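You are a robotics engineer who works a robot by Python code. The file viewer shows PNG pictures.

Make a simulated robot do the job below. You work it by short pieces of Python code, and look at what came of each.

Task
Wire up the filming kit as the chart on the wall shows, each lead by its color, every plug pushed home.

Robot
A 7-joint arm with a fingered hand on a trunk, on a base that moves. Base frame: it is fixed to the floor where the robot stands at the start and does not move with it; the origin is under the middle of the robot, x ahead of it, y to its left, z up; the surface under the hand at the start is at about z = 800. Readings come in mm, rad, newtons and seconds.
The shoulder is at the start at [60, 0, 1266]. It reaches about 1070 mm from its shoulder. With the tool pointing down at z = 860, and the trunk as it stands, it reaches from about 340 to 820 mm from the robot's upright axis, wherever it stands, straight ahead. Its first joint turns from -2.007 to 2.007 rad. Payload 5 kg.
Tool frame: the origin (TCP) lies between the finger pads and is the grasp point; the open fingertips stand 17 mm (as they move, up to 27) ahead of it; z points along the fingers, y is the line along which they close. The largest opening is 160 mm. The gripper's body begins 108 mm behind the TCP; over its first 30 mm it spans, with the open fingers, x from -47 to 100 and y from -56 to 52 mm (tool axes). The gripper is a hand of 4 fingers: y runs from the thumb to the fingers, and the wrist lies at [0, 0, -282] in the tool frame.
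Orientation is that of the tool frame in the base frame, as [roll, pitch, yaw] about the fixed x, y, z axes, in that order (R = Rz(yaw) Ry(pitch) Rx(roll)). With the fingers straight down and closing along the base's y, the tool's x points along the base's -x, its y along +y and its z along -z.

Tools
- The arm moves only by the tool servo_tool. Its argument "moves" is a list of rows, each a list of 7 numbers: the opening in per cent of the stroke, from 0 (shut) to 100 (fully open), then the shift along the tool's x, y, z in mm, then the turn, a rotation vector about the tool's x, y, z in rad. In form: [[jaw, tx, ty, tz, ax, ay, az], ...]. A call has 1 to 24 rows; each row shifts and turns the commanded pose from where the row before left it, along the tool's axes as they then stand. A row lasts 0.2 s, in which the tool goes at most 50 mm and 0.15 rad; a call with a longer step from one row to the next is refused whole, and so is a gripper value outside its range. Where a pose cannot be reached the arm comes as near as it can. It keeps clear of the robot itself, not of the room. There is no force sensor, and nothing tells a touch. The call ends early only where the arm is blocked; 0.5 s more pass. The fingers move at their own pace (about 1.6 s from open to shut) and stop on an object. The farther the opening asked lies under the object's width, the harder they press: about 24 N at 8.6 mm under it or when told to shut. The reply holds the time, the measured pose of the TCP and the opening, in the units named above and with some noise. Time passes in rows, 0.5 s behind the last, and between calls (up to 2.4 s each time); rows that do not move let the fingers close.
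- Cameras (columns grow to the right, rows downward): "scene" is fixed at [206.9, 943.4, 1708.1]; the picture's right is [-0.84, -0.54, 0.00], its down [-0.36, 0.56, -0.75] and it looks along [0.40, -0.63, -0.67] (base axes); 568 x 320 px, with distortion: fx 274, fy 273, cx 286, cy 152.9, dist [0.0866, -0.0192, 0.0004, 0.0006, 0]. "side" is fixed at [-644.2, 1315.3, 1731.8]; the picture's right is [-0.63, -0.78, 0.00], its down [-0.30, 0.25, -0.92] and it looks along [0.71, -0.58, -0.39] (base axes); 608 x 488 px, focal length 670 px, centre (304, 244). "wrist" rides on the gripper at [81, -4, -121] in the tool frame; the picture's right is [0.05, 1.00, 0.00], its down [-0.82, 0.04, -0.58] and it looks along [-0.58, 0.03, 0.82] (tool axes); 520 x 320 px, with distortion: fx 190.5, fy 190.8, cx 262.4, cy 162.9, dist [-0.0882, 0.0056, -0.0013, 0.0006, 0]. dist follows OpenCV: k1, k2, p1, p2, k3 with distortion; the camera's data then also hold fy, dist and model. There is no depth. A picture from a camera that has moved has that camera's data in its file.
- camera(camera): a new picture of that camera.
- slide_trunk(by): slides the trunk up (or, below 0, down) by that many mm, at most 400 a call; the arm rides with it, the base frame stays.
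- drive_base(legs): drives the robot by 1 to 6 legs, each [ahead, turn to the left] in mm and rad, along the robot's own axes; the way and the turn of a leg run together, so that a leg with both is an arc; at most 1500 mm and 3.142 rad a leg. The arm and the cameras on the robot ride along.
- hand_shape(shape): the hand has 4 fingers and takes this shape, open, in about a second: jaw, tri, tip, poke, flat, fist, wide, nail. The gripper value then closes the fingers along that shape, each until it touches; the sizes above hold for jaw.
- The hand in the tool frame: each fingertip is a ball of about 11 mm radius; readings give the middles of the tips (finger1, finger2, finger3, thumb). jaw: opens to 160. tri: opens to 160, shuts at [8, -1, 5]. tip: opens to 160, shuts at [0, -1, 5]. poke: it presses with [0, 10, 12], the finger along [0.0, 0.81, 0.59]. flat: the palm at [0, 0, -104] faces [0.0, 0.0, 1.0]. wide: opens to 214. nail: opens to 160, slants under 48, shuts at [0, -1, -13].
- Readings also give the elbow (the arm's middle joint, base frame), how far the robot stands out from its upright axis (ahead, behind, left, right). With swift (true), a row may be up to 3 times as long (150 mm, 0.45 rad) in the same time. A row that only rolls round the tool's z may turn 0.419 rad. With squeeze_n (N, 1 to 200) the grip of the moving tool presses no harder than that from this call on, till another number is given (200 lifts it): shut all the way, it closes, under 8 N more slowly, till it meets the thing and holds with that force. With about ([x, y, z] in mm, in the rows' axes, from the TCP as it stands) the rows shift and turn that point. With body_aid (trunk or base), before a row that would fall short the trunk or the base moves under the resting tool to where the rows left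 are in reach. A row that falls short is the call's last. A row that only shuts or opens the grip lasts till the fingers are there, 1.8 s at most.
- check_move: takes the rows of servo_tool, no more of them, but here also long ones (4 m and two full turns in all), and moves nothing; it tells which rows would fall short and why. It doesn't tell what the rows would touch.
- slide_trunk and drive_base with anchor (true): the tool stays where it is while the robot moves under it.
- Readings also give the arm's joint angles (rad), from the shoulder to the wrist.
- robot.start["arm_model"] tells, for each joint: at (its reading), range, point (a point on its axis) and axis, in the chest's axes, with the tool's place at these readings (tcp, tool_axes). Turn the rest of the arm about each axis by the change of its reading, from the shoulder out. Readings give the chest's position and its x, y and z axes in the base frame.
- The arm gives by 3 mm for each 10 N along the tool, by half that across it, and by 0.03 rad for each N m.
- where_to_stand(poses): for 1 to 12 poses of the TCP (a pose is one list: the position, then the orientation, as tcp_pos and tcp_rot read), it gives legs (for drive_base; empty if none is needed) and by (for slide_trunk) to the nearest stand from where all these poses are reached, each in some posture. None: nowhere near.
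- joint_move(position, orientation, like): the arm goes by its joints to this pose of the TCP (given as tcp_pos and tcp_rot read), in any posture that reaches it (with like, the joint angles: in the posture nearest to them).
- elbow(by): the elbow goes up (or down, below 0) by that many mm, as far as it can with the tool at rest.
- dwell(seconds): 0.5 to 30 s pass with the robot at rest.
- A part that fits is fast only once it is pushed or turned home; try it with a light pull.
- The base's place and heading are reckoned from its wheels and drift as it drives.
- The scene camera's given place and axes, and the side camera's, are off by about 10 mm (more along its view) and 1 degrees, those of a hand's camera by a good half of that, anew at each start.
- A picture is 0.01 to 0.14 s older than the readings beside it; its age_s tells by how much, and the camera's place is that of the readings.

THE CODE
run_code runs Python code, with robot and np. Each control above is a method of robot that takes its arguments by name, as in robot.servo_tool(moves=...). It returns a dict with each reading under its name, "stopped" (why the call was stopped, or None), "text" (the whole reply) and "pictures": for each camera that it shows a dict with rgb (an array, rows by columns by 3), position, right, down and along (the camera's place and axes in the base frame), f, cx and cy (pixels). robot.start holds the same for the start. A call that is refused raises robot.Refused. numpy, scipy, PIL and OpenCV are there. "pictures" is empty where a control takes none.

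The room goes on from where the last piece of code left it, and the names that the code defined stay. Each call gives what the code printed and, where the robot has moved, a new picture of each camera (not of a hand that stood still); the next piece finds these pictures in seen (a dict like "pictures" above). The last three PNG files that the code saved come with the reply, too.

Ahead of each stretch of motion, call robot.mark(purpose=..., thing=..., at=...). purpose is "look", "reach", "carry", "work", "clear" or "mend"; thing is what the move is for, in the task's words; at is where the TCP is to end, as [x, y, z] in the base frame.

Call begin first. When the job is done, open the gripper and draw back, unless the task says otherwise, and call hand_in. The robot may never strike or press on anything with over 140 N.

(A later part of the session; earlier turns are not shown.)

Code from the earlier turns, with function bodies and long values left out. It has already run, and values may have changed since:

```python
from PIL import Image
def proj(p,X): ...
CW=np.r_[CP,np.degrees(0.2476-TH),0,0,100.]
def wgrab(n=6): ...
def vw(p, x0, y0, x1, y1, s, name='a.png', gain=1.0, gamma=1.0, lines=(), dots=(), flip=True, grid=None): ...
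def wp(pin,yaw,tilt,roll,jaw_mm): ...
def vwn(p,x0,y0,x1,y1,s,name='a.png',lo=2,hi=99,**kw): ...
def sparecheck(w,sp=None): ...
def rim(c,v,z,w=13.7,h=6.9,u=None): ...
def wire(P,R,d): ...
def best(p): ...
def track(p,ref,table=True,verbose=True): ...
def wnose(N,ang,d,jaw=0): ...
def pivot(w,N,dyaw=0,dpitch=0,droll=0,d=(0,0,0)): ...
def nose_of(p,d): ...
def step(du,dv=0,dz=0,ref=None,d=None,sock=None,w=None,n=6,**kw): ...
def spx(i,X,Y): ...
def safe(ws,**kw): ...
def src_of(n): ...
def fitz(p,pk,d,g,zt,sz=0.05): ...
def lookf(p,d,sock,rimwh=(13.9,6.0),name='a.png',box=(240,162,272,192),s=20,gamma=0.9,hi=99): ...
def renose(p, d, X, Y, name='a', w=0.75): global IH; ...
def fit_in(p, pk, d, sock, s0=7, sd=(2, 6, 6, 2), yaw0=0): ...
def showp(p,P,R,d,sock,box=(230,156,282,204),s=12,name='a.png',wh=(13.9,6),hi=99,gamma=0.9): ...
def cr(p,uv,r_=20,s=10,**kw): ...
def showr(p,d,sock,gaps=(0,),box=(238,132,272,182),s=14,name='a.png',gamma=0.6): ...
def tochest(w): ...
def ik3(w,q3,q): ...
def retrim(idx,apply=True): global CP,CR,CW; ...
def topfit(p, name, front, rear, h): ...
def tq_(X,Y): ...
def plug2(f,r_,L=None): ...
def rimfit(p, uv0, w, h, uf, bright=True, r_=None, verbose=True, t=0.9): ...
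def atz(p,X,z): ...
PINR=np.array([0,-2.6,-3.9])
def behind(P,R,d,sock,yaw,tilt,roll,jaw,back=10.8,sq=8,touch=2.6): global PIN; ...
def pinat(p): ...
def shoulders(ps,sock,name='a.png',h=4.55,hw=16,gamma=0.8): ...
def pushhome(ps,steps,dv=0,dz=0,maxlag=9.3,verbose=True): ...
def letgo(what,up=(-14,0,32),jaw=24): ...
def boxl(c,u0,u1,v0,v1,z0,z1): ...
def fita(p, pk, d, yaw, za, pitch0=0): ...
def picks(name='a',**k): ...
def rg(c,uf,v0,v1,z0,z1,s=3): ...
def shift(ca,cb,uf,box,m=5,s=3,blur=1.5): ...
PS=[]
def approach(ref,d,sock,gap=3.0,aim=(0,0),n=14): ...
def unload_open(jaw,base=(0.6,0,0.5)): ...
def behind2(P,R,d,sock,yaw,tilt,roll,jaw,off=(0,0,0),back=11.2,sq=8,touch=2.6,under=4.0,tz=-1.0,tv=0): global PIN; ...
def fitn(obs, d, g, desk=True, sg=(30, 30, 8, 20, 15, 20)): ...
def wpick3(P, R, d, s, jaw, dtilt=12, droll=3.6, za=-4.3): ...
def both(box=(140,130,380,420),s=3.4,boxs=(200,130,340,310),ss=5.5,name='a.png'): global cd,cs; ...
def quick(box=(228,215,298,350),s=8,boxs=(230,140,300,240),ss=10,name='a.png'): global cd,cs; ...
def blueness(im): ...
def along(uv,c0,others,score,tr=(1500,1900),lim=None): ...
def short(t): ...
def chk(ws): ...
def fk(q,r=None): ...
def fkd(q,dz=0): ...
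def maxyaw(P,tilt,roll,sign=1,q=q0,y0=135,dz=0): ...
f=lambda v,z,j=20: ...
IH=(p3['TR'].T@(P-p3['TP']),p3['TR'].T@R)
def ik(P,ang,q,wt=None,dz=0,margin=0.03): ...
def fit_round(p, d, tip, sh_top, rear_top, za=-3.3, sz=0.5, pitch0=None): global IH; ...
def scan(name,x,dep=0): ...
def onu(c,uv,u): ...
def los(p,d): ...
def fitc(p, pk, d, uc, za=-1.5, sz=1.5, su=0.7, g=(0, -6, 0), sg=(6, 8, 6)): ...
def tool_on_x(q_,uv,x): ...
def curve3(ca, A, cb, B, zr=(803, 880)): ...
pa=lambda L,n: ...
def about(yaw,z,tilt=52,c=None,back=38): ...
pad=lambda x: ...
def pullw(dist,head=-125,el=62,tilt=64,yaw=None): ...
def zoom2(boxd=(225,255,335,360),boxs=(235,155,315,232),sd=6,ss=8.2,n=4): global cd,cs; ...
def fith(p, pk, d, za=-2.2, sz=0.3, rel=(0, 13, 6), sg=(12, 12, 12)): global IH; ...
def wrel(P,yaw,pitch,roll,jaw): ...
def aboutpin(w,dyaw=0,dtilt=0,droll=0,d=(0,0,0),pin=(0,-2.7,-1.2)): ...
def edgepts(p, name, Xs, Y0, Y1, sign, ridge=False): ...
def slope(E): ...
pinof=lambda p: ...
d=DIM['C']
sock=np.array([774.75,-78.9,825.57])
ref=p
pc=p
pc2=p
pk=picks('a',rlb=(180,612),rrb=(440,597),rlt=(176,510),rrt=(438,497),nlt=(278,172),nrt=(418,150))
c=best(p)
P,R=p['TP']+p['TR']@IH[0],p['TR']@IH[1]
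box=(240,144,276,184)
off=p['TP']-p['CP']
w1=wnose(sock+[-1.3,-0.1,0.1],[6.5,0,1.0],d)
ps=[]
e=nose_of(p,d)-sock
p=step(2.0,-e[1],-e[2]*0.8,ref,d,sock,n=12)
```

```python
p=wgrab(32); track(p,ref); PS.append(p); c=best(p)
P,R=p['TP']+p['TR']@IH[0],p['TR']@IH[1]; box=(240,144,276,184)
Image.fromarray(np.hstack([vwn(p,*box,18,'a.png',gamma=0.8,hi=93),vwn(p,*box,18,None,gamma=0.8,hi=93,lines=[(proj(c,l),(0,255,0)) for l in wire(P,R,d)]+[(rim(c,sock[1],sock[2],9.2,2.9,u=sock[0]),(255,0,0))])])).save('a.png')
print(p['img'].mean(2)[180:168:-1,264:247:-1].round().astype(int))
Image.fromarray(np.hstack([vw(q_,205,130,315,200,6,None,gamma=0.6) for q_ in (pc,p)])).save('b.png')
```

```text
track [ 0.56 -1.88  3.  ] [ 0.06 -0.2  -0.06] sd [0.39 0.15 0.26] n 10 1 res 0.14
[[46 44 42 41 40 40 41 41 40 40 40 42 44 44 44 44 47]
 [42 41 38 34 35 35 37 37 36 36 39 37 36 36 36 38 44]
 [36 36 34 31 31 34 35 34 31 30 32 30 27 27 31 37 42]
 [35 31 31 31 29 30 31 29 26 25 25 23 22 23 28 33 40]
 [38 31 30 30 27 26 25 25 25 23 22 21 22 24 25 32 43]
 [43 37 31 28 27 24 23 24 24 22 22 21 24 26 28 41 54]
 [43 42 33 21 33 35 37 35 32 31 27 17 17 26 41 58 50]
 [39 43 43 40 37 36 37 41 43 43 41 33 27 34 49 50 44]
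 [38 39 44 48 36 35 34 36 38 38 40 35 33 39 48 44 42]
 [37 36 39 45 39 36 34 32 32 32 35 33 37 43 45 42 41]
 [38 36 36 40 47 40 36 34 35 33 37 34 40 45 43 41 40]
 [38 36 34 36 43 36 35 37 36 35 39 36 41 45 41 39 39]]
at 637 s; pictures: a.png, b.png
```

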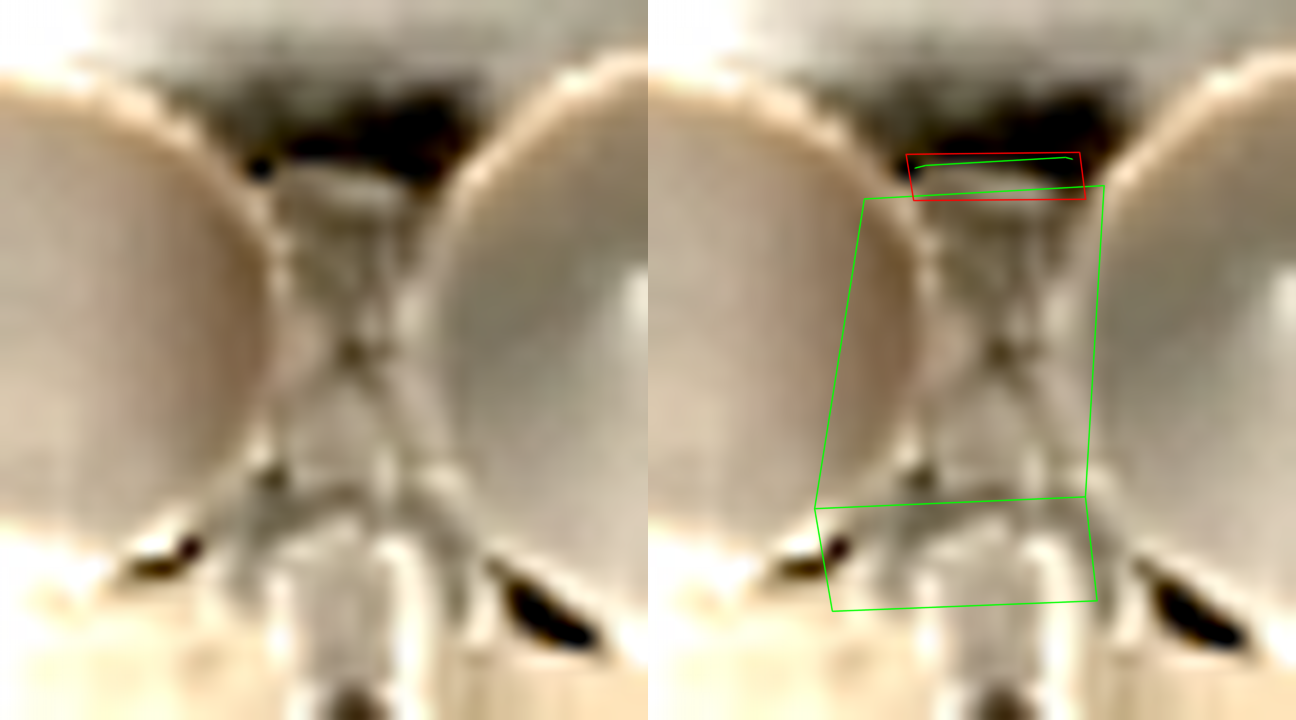

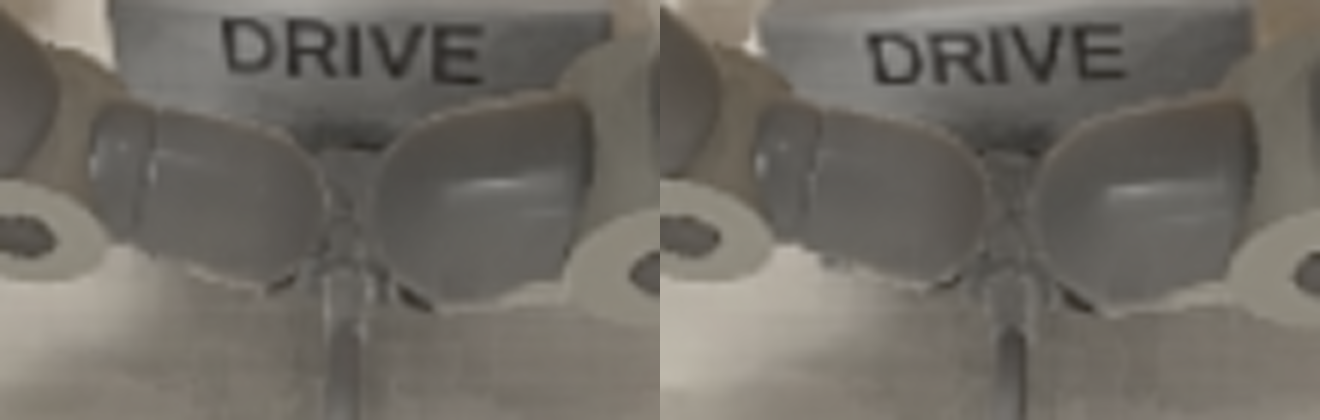

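```python
pk=picks('a',nlt=(273,165),nrt=(420,178),rlb=(222,606),rrb=(472,622),rlt=(212,505),rrt=(472,516))
y=fith(p,pk,d,za=1.6,rel=(0,17.5,2.2),sg=(3,3,1.5)); print('now',(nose_of(p,d)-sock).round(2))
off=np.array([1.5,-1.6,2.4])
w1=wnose(sock+[-0.6,-0.1,0.0],[7.5,0,0.8],d); w1[:3]-=off; print(CW,w1,sparecheck(w1+np.r_[off,0,0,0,0]))
ps=[]
p=step(0,ref=ref,d=d,sock=sock,w=[CW*0.6+w1*0.4-np.r_[1.2,0,0,0,0,0,0],w1],n=16); ps.append(p)
Image.fromarray(np.hstack([vwn(p,*box,18,'a.png',gamma=0.8,hi=93),vwn(p,*box,18,None,gamma=0.8,hi=93,lines=[(proj(best(p),l),(0,255,0)) for l in wire(p['TP']+p['TR']@IH[0],p['TR']@IH[1],d)]+[(rim(best(p),sock[1],sock[2],9.2,2.9,u=sock[0]),(255,0,0))])])).save('a.png')
```

```text
shoulder [-20.14  -2.14   8.3 ] nose [-26.03  -1.99  10.25] hand ang [-1.4 18.3  1.1] cost 6.1 fat -0.4 [-1.6 -0.9  1.   1.   1.7 -0.9  0.1  0.8 -0.2 -0.4 -1.1  0.5]
now [-0.46 -0.07 -0.19]
[745.84  -79.358 824.333   8.133  17.913   9.507   0.   ] [744.674 -78.446 824.812   6.106  18.26    1.91    0.   ] [array([766.2,  18.8, 835.8]), array([708.4,  11.6, 817. ])]
lag [ 1.43 -0.29  2.78] rot [ 0.05 -0.25  0.03] nose-sock [-0.67  1.23  0.5 ] w 0.7 [0.1, 11.0, -10.7] [0.1, -16.8, -12.0]
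at 638 s; pictures: scene, wrist, side, a.png
```

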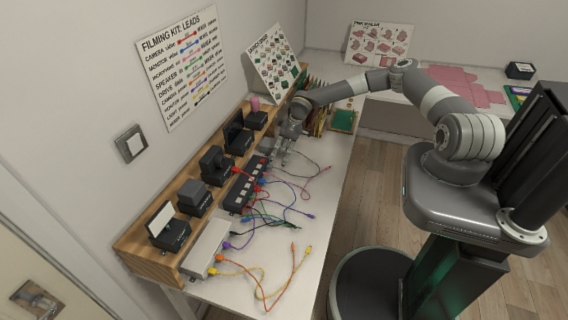

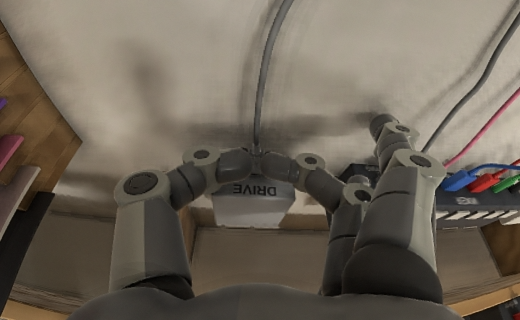

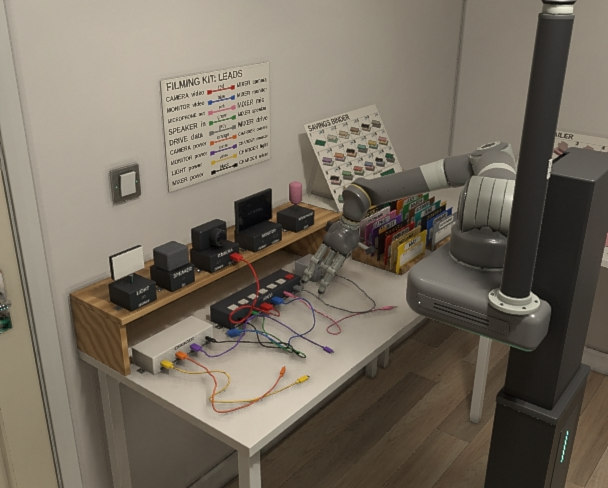

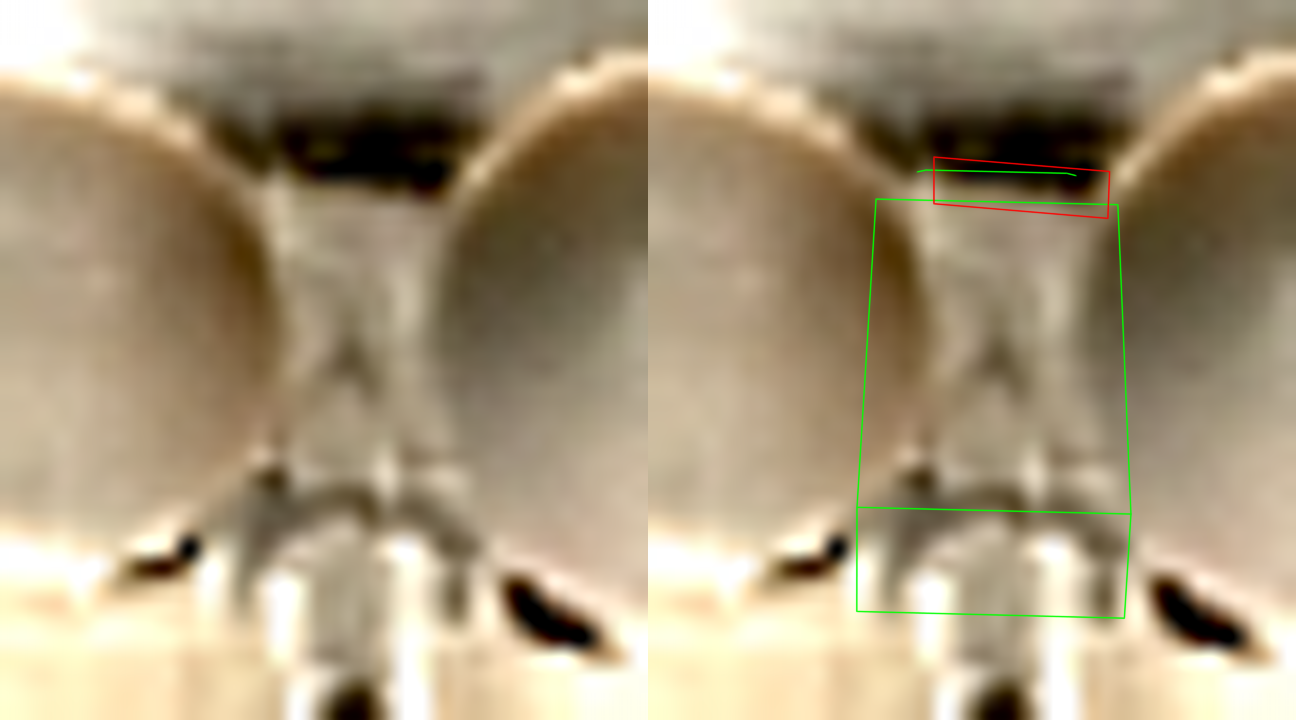

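```python
N=nose_of(p,d)-(p['TP']-p['CP'])
w1=pivot(CW,N,dyaw=2.0,droll=0.8,d=(-0.2,-0.9,-0.6))
p=step(0,ref=ref,d=d,sock=sock,w=[w1],n=12); ps=[p]
e=nose_of(p,d)-sock
if np.abs(e[1:]).max()>0.6:
    p=step(0,-e[1],-e[2]-0.1,ref,d,sock,n=12); ps.append(p); e=nose_of(p,d)-sock
p=step(2.2,-e[1]*0.7,-e[2]*0.7-0.1,ref,d,sock,n=16); ps.append(p)
Image.fromarray(np.hstack([vwn(q_,242,144,274,184,14,None,gamma=0.9,hi=95) for q_ in ps])).save('a.png'); print(sparecheck(np.r_[p['TP'],CW[3:]]))
```

```text
lag [ 1.51 -0.    3.27] rot [-0.28 -0.14  0.17] nose-sock [-0.79  0.67  0.33] w 0.7 [0.1, 11.0, -10.7] [0.1, -16.8, -12.0]
lag [ 1.16 -1.01  3.33] rot [-0.3  -0.15  0.1 ] nose-sock [-1.14 -1.04 -0.03] w 0.7 [0.1, 11.0, -10.7] [0.1, -16.8, -12.0]
lag [ 0.15 -1.57  2.93] rot [-0.25 -0.05  0.07] nose-sock [ 0.04 -0.89 -0.56] w 0.8 [0.1, 11.0, -10.7] [0.1, -16.8, -12.0]
[array([763.5,  17.5, 836.6]), array([705.9,   8.6, 817.7])]
at 640 s; pictures: scene, wrist, side, a.png
```

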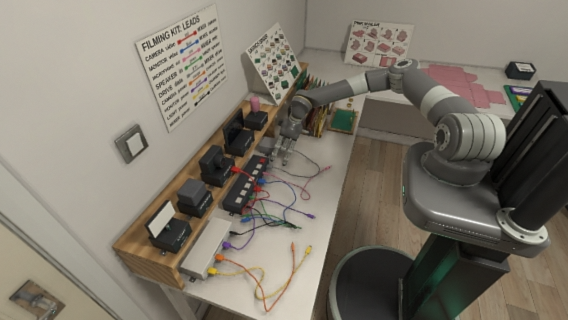

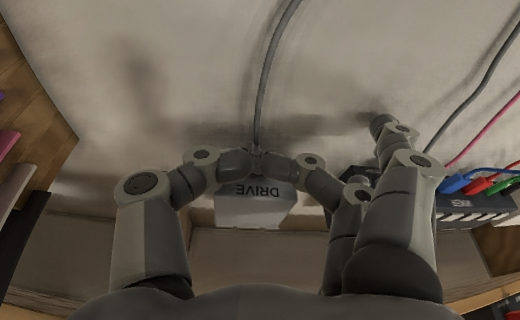

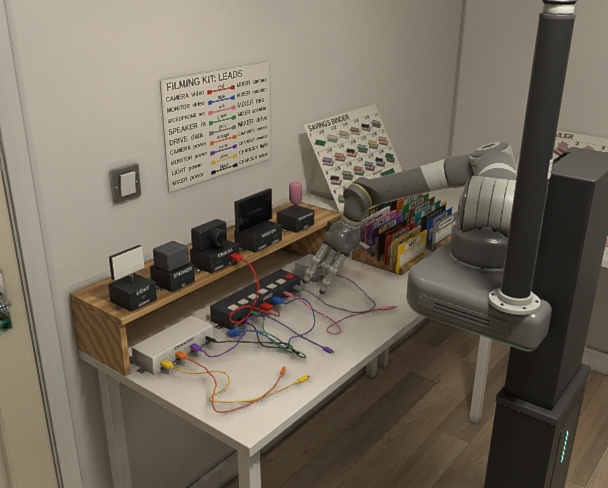

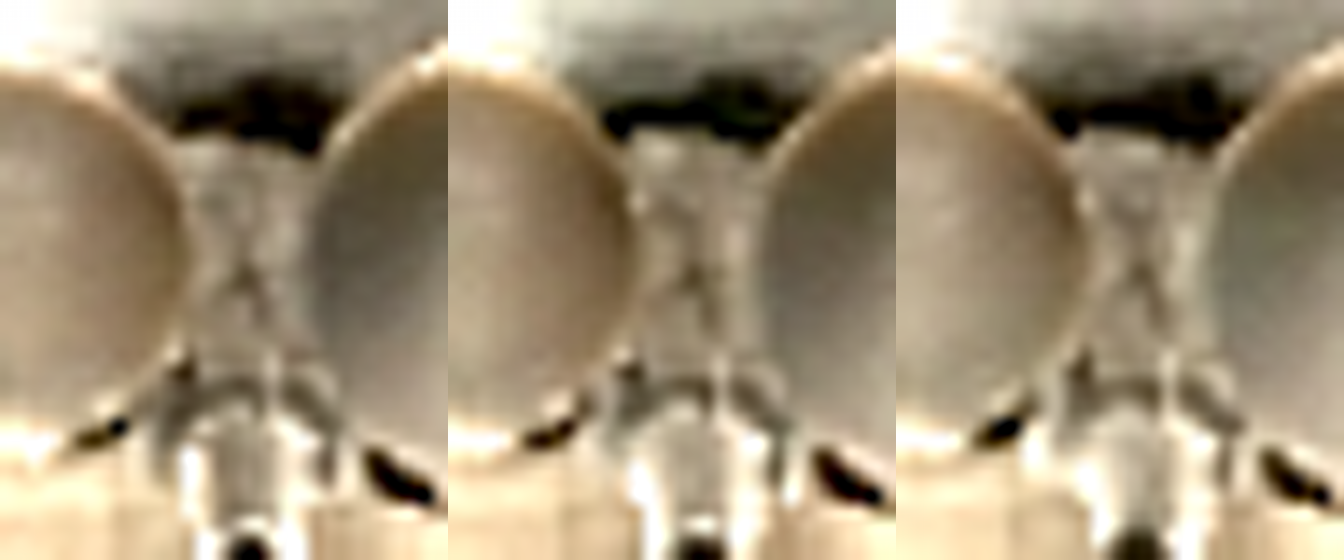

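```python
ps=[p]
p=step(2.0,0.9,0.4,ref,d,sock,n=16); ps.append(p)
if (p['TP']-p['CP'])[0]>-1.6:
    p=step(1.6,0.3,0,ref,d,sock,n=16); ps.append(p)
Image.fromarray(np.hstack([vwn(q_,242,144,274,184,14,None,gamma=0.9,hi=95,lines=[(rim(best(q_),sock[1],sock[2],9.2,2.9,u=sock[0]),(255,0,0))]) for q_ in ps])).save('a.png'); print(sparecheck(np.r_[p['TP'],CW[3:]]))
```

```text
lag [-1.02 -2.01  2.68] rot [-0.21 -0.   -0.01] nose-sock [ 0.88 -0.47 -0.43] w 0.8 [0.1, 11.0, -10.7] [0.1, -16.8, -12.0]
lag [-2.6  -2.2   2.69] rot [-0.25  0.08 -0.07] nose-sock [ 0.9  -0.38 -0.46] w 0.8 [0.1, 11.0, -10.7] [0.1, -16.8, -12.0]
[array([764.3,  18.1, 836.8]), array([706.8,   9.2, 817.8])]
at 641 s; pictures: scene, wrist, side, a.png
```

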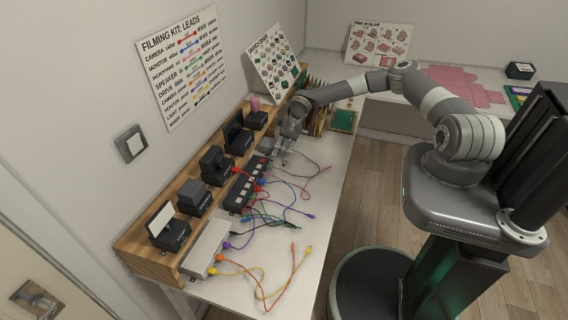

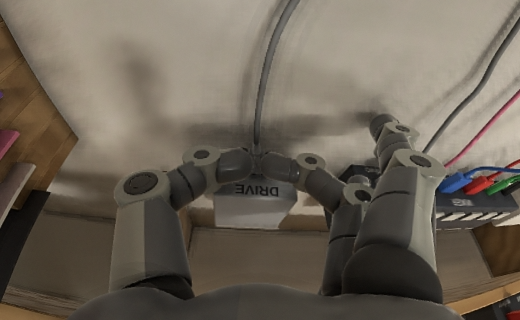

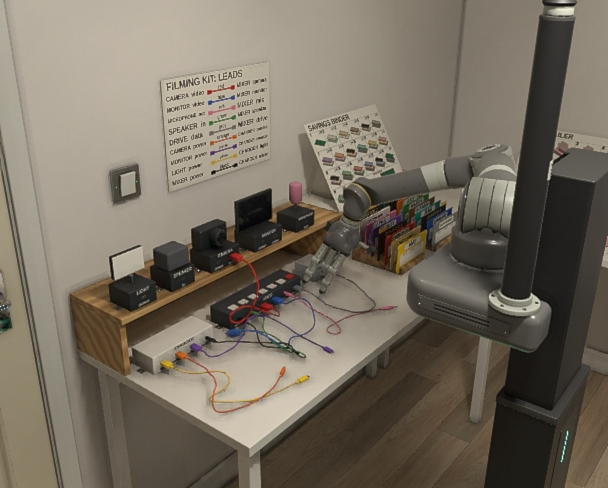

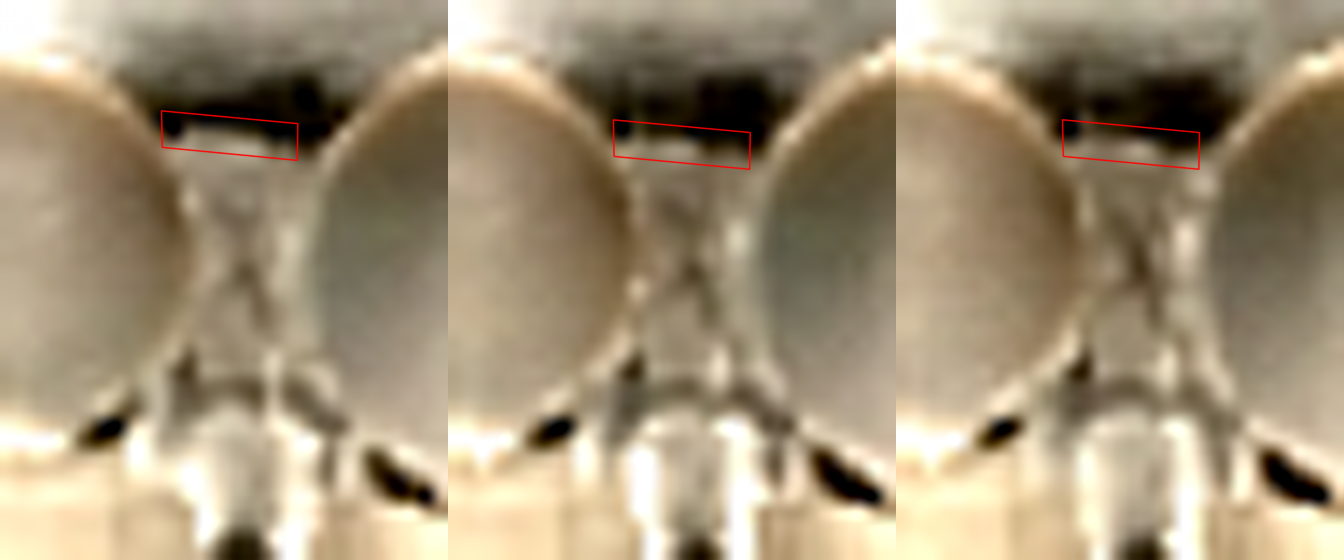

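```python
print(pinof(p)-sock)
ps=[p]
w1=aboutpin(CW,0.8,0,0,(-0.8,1.4,0.2)); w2=aboutpin(CW,1.6,0,0,(-0.8,2.8,0.4))
p=step(0,ref=ref,d=d,sock=sock,w=[w1,w2],n=16); ps.append(p); print(pinof(p)-sock,sparecheck(np.r_[p['TP'],CW[3:]]))
Image.fromarray(np.hstack([vwn(q_,242,144,274,184,16,None,gamma=0.9,hi=95,lines=[(rim(best(q_),sock[1],sock[2],9.2,2.9,u=sock[0]),(255,0,0))]) for q_ in ps])).save('a.png')
```

```text
[-27.01  -5.16   2.24]
lag [ 0.04 -2.46  1.61] rot [-0.08 -0.18 -0.3 ] nose-sock [ 2.61  2.82 -1.01] w 0.6 [-0.2, 13.2, -10.5] [0.6, -16.4, -13.4]
[-25.19  -2.63   1.54] [array([763.3,  21. , 836.1]), array([706. ,  10.5, 817.2])]
at 642 s; pictures: scene, wrist, side, a.png
```

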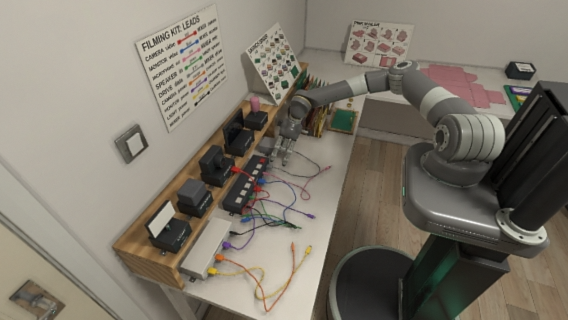

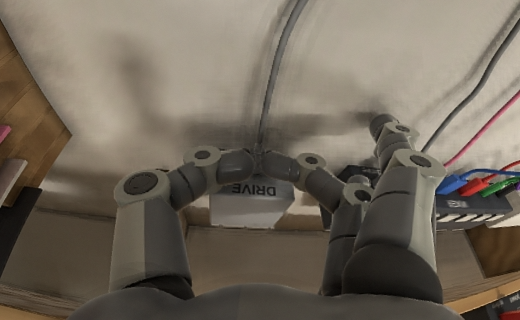

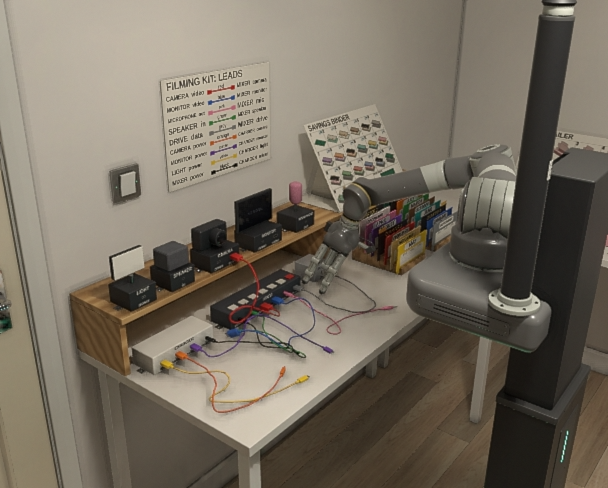

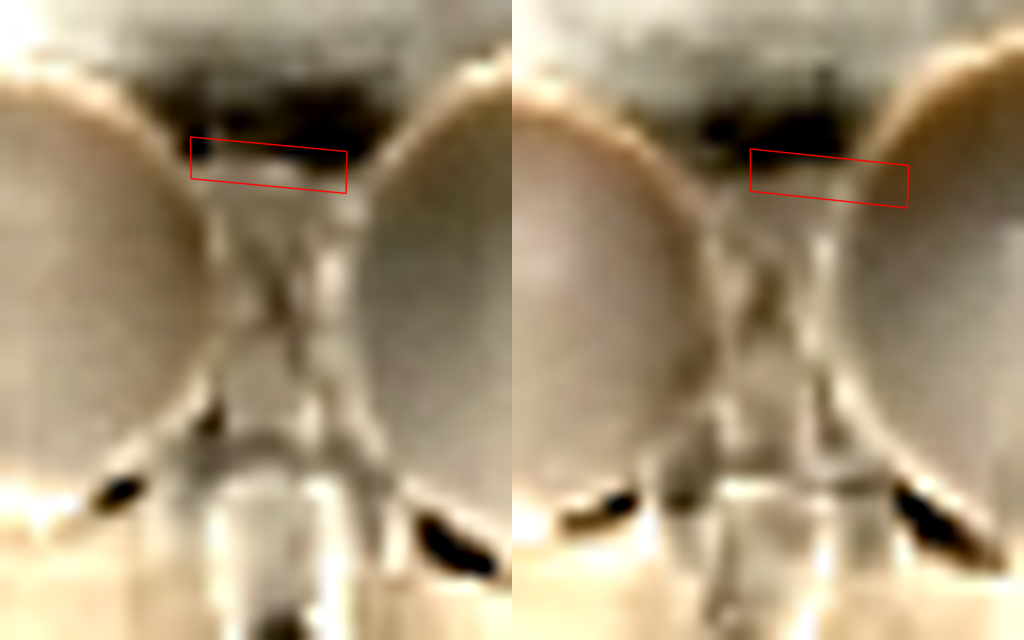

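```python
ps=[p]
w1=aboutpin(CW,0.9,0,0,(2.5,0.3,0.1))
p=step(0,ref=ref,d=d,sock=sock,w=[w1],n=24); ps.append(p); print(pinof(p)-sock,sparecheck(np.r_[p['TP'],CW[3:]]))
Image.fromarray(np.hstack([vwn(q_,242,144,274,184,16,None,gamma=0.9,hi=95,lines=[(rim(best(q_),sock[1],sock[2],9.2,2.9,u=sock[0]),(255,0,0))]) for q_ in ps])).save('a.png')
```

```text
lag [ 0.13 -2.59  2.24] rot [-0.07  0.1  -0.24] nose-sock [ 5.1   3.46 -0.41] w 0.6 [-0.2, 13.2, -10.5] [-0.3, -16.4, -13.6]
[-22.59  -2.46   2.28] [array([764.3,  21.4, 836.8]), array([707.2,  10. , 817.9])]
at 643 s; pictures: scene, wrist, side, a.png
```

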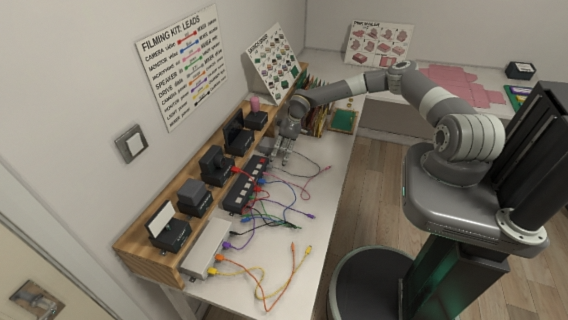

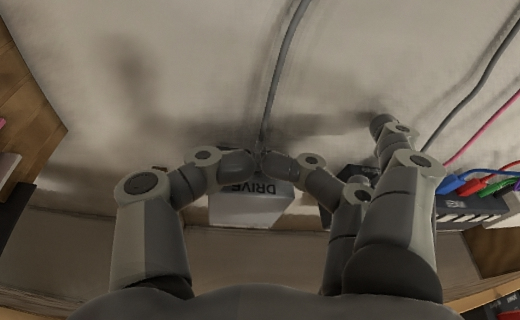

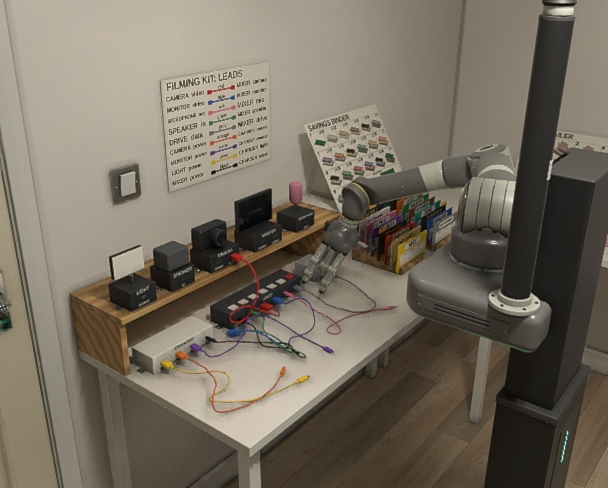

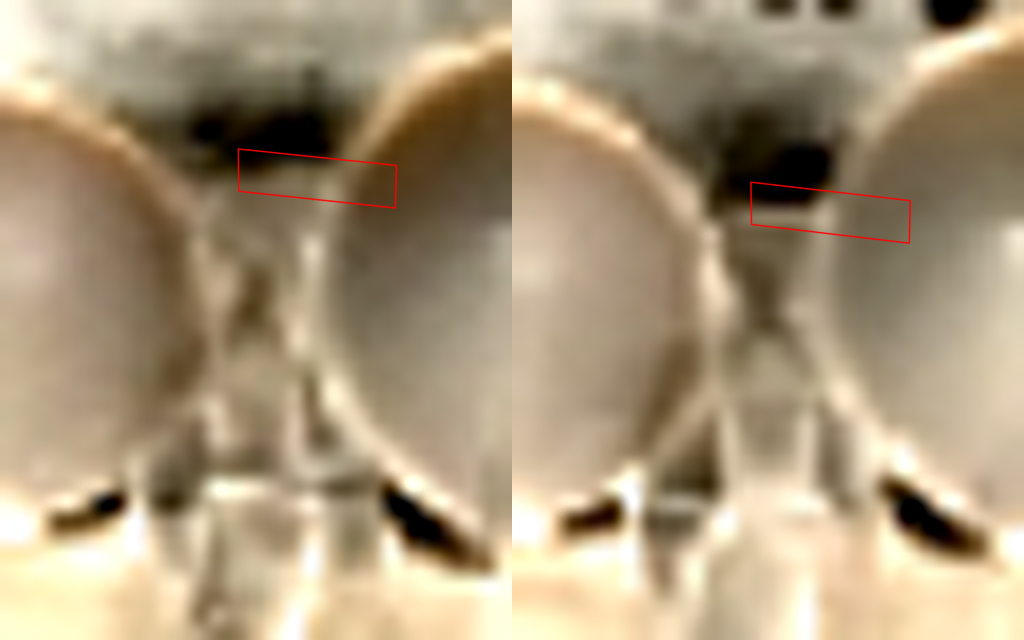

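```python
p=unload_open(15,base=(0.7,-1.9,2.2)); c=best(p)
p=wgrab(24); track(p,ref); PS.append(p); c=best(p)
box=(236,138,282,186)
Image.fromarray(np.hstack([vwn(p,*box,15,'a.png',gamma=0.8,hi=93),vwn(p,*box,15,None,gamma=0.8,hi=93,lines=[(rim(c,sock[1],sock[2],9.2,2.9,u=sock[0]),(255,0,0))])])).save('a.png'); print(p['tips'],pinof(p))
```

```text
track [ 1.61 -1.22  2.98] [-0.06  0.04 -0.01] sd [0.45 0.21 0.3 ] n 6 0 res 0.08
track [ 1.61 -1.22  2.98] [-0.06  0.04 -0.01] sd [0.45 0.21 0.3 ] n 6 0 res 0.08
[[ 30.1 124.  -13.4]
 [ -0.3  18.7 -12.2]
 [-30.1 121.  -11.5]
 [ -0.2 -20.1 -13.3]] [753.08 -80.67 828.63]
at 645 s; pictures: scene, wrist, side, a.png
```

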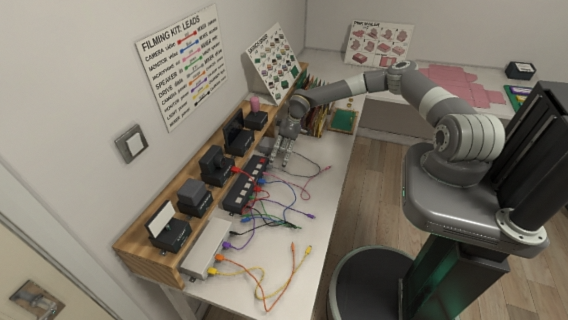

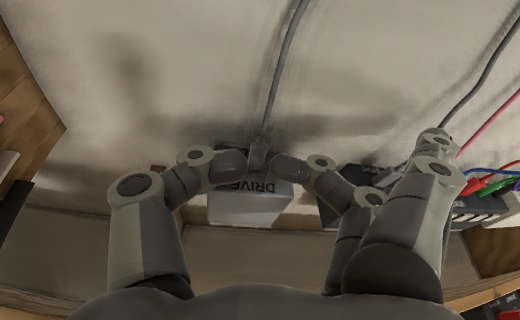

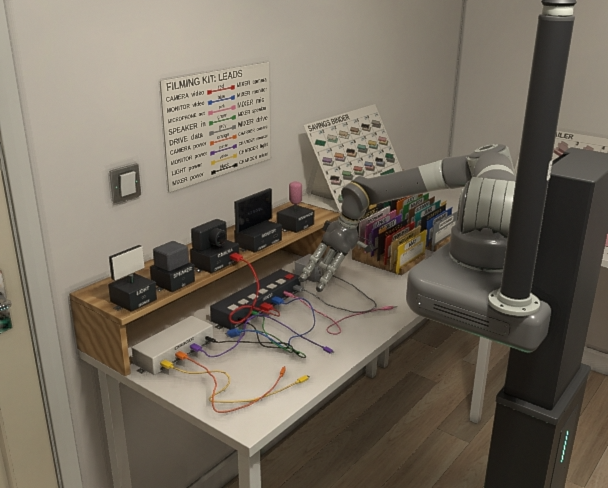

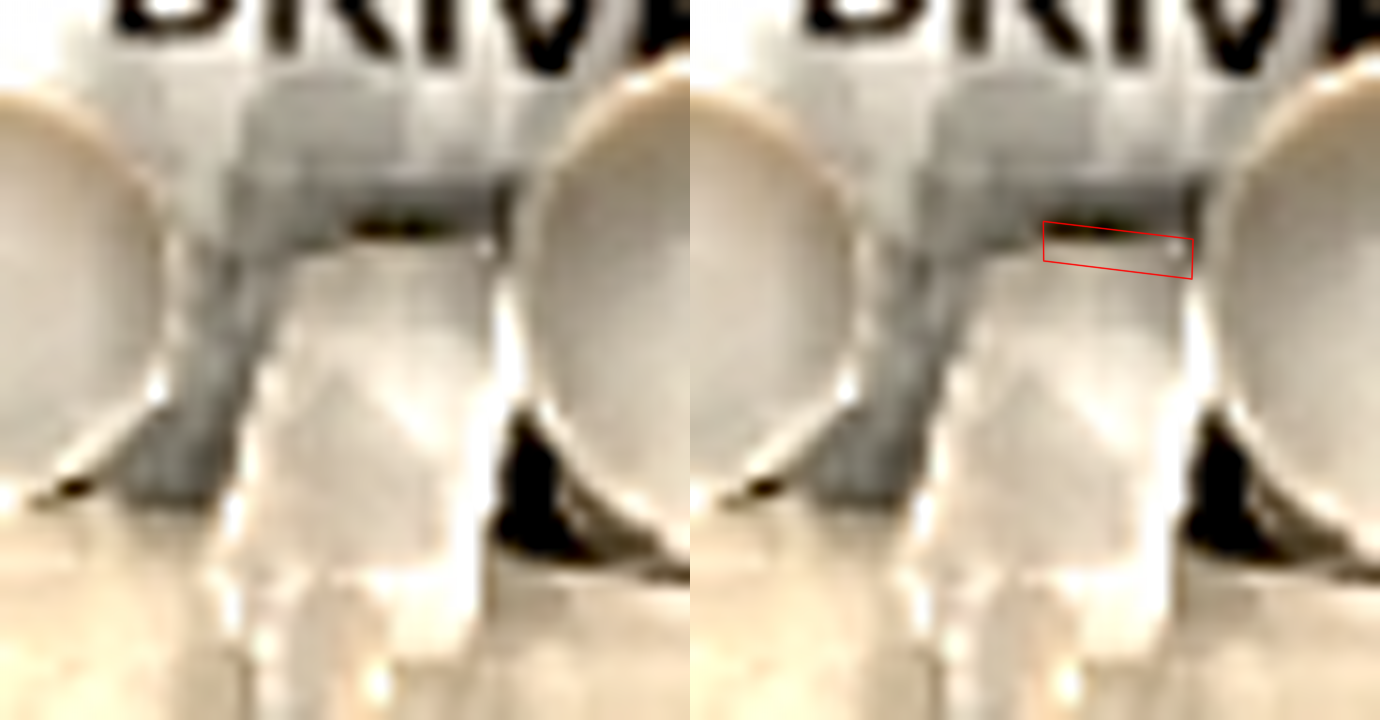

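```python
pk=picks('a',flt=(300,243),frt=(497,250),rlt=(218,568),rrt=(466,578),rlb=(226,648),rrb=(468,660))
P,R=fit_in(p,pk,d,sock,s0=4.3,sd=(1.5,5,8,3),yaw0=3)
showp(p,P,R,d,sock,box=box,s=15,wh=(9.2,2.9),hi=93,gamma=0.8)
PIN=PINR.copy()
for yw,ti,ro in ((4,17,6),(6,17,6)):
    w=wp([774.75-24.8-9,sock[1],sock[2]-0.6],yw,ti,ro,0); print(w.round(1),sparecheck(w,[[29.6,108,-3],0,[-30,108,-3]]),sparecheck(w,[[29.6,96,4],0,[-30,96,4]]))
```

```text
gap 4.0 yaw 4.3 pitch 9.6 roll -3.1 [0.84 0.39 0.64] cost 18.0 rear [746.4 -80.2 821.1]
[741.9 -75.9 821.5   4.   17.    6.    0. ] [array([762.2,  32. , 844.4]), array([705.2,  29.9, 827.1])] [array([765. ,  21. , 836.5]), array([708.1,  18.8, 819.2])]
[741.8 -75.8 821.5   6.   17.    6.    0. ] [array([758.3,  32.7, 844.4]), array([701.5,  28.5, 827.1])] [array([761.5,  21.7, 836.5]), array([704.7,  17.6, 819.2])]
at 645 s; pictures: a.png
```

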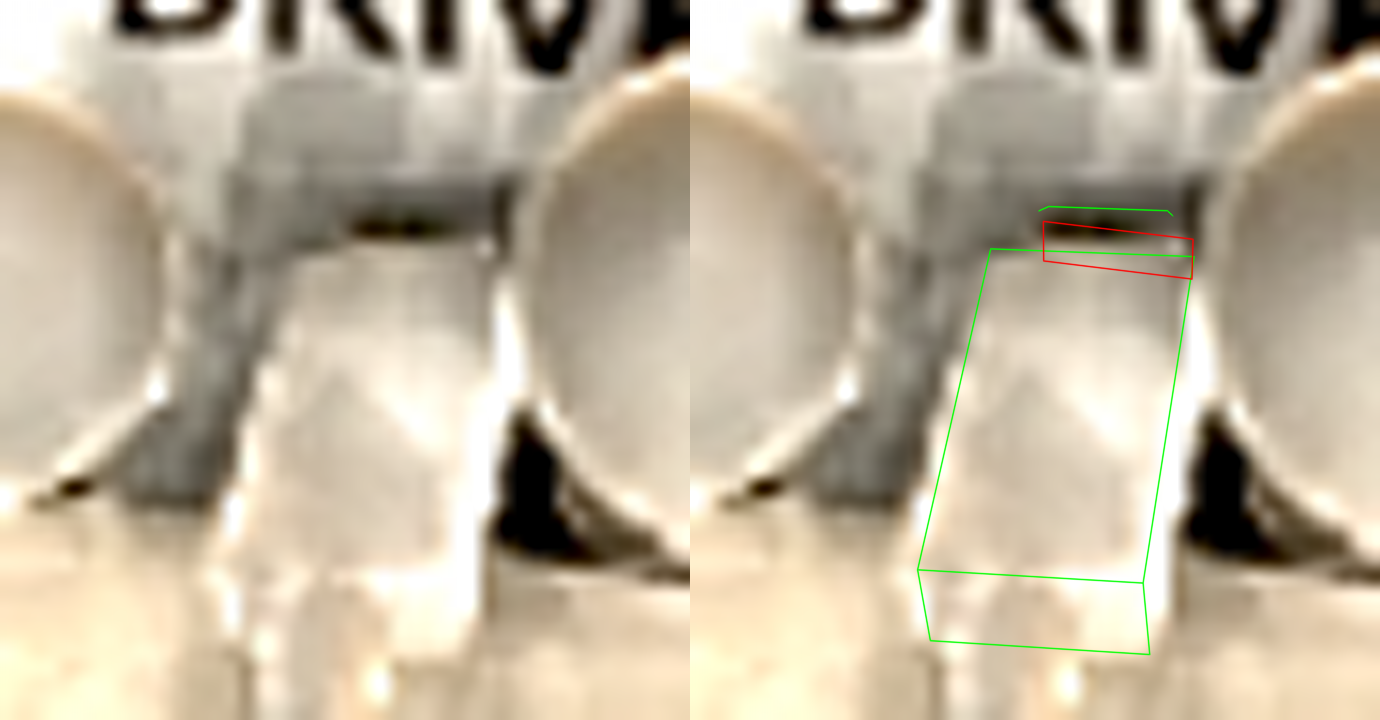

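```python
p=behind2(P,R,d,sock,6,17,7,15,off=(1.6,-1.2,2.6),tz=-0.5,under=3.0,touch=1.0,tv=0.5)
ps=[p]
Image.fromarray(np.hstack([vwn(q_,236,138,282,190,14,None,gamma=0.8,hi=95,lines=[(rim(best(q_),sock[1],sock[2],9.2,2.9,u=sock[0]),(255,0,0))]) for q_ in ps])).save('a.png')
```

```text
track [ 1.04 -1.59  3.22] [ 0.05 -0.1   0.06] sd [0.48 0.1  0.26] n 11 1 res 0.09
pin [735.69 -78.79 825.68] lag [ 1.  -1.6  3.2] [[ 30.4  95.    4.3]
 [  0.7   9.6 -11.6]
 [-30.   95.2   4.2]
 [  0.1 -13.8 -14.2]]
at 649 s; pictures: scene, wrist, side, a.png
```

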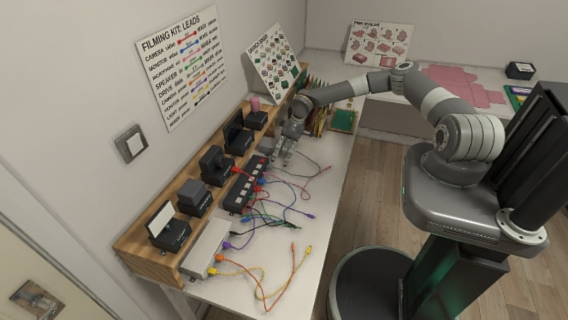

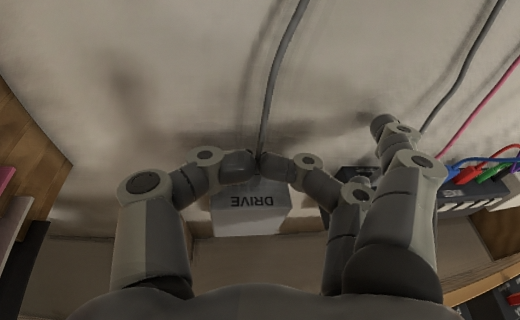

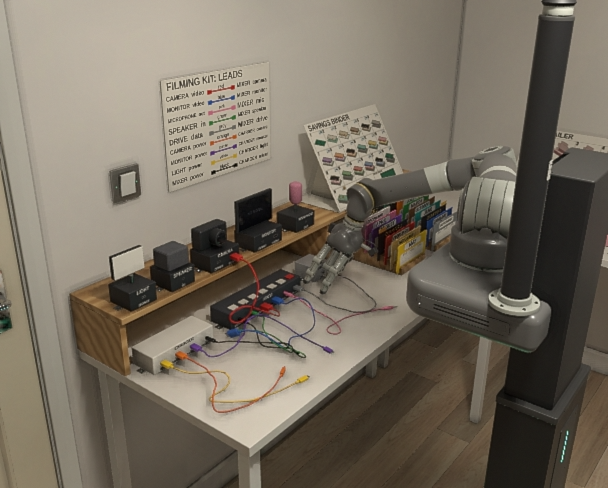

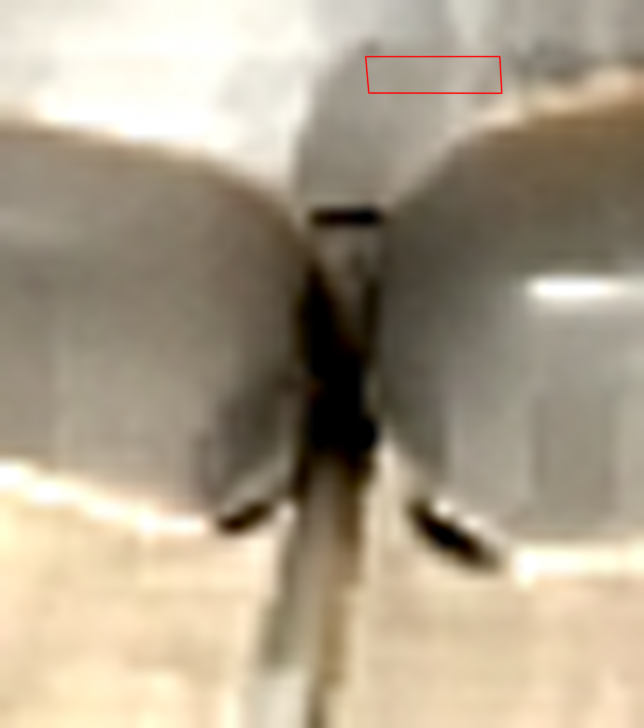

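```python
pushhome(ps,[3.5,3.0],dz=-1.8,dv=0.3,maxlag=3.5)
Image.fromarray(np.hstack([vwn(q_,236,150,278,195,11,None,gamma=0.8,hi=95,lines=[(rim(best(q_),sock[1],sock[2],9.2,2.9,u=sock[0]),(255,0,0))]) for q_ in ps])).save('b.png')
shoulders(ps,sock,'a.png',h=3.0)
```

```text
pin [736.49 -78.3  823.44] lag [-1.7 -1.4  2.8] raw [-2.4 -0.5  2.1] rot [ 0.14 -0.06 -0.09]
pin [738.46 -78.32 822.89] lag [-2.7 -1.4  2.2] raw [-3.1 -2.3  1.9] rot [ 0.22 -0.13 -0.09]
at 650 s; pictures: scene, wrist, side, b.png, a.png
```

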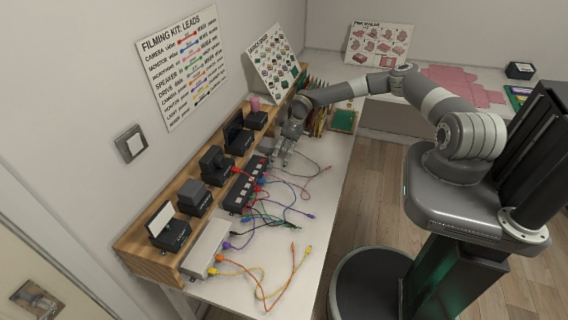

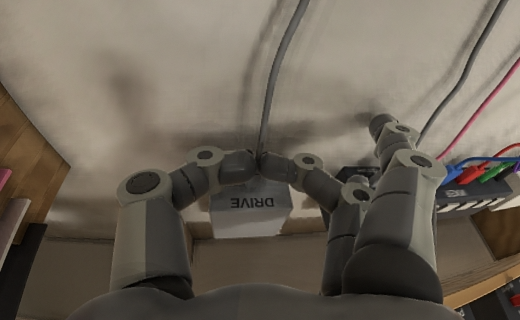

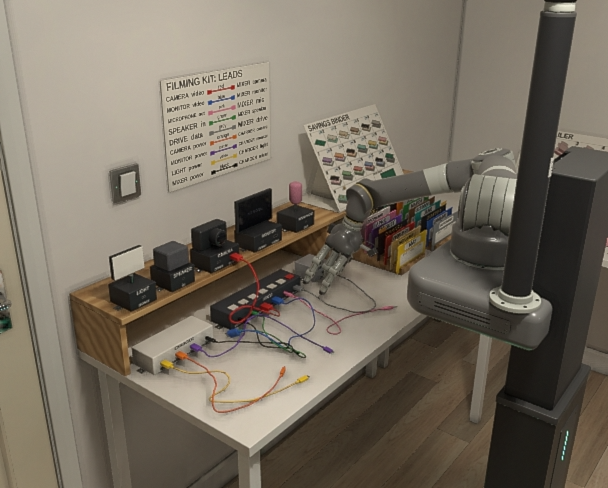

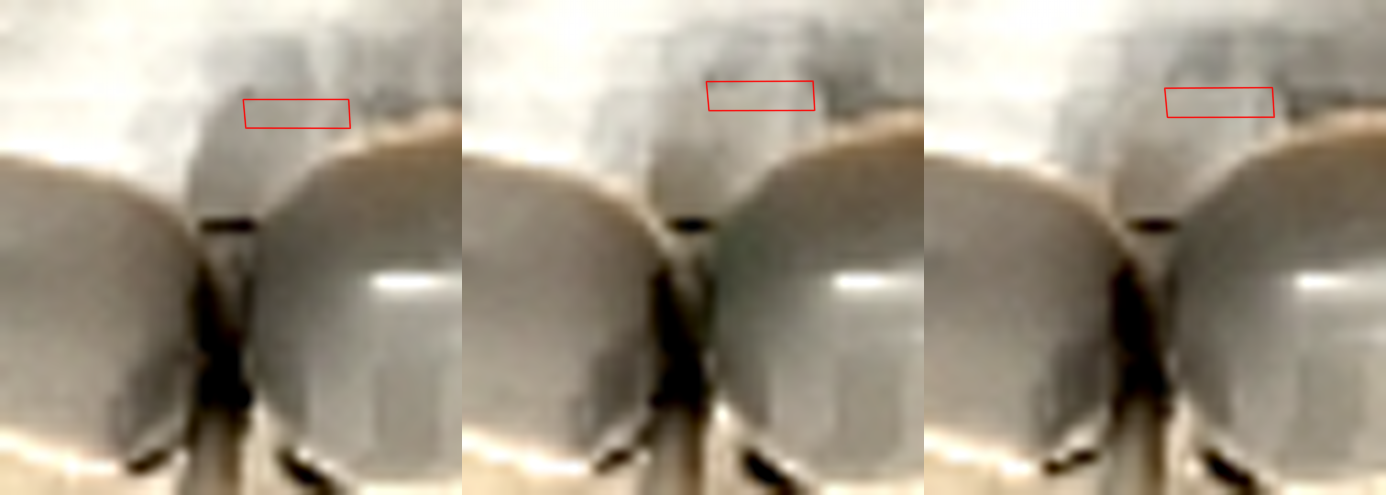

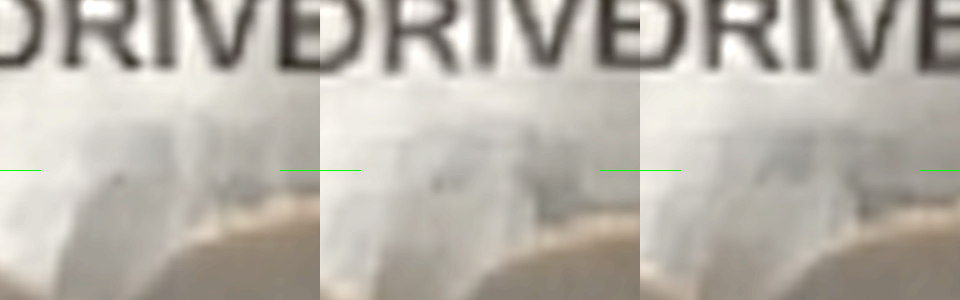

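```python
pushhome(ps,[2.6,1.8],dz=0.2,maxlag=5.6)
shoulders(ps[1:],sock,'a.png',h=3.0,gamma=2.0); print(sparecheck(np.r_[ps[-1]['TP'],CW[3:]]))
```

```text
pin [741.81 -78.61 823.71] lag [-1.9 -1.7  2.9] raw [-2.7 -1.5  2. ] rot [ 0.24 -0.17 -0.2 ]
pin [741.96 -78.93 823.61] lag [-3.6 -2.   2.7] raw [-4.2 -1.7  1.9] rot [ 0.17 -0.2  -0.25]
[array([763. ,  20.2, 836.5]), array([706.1,  16.2, 819.1])]
at 651 s; pictures: scene, wrist, side, a.png
```

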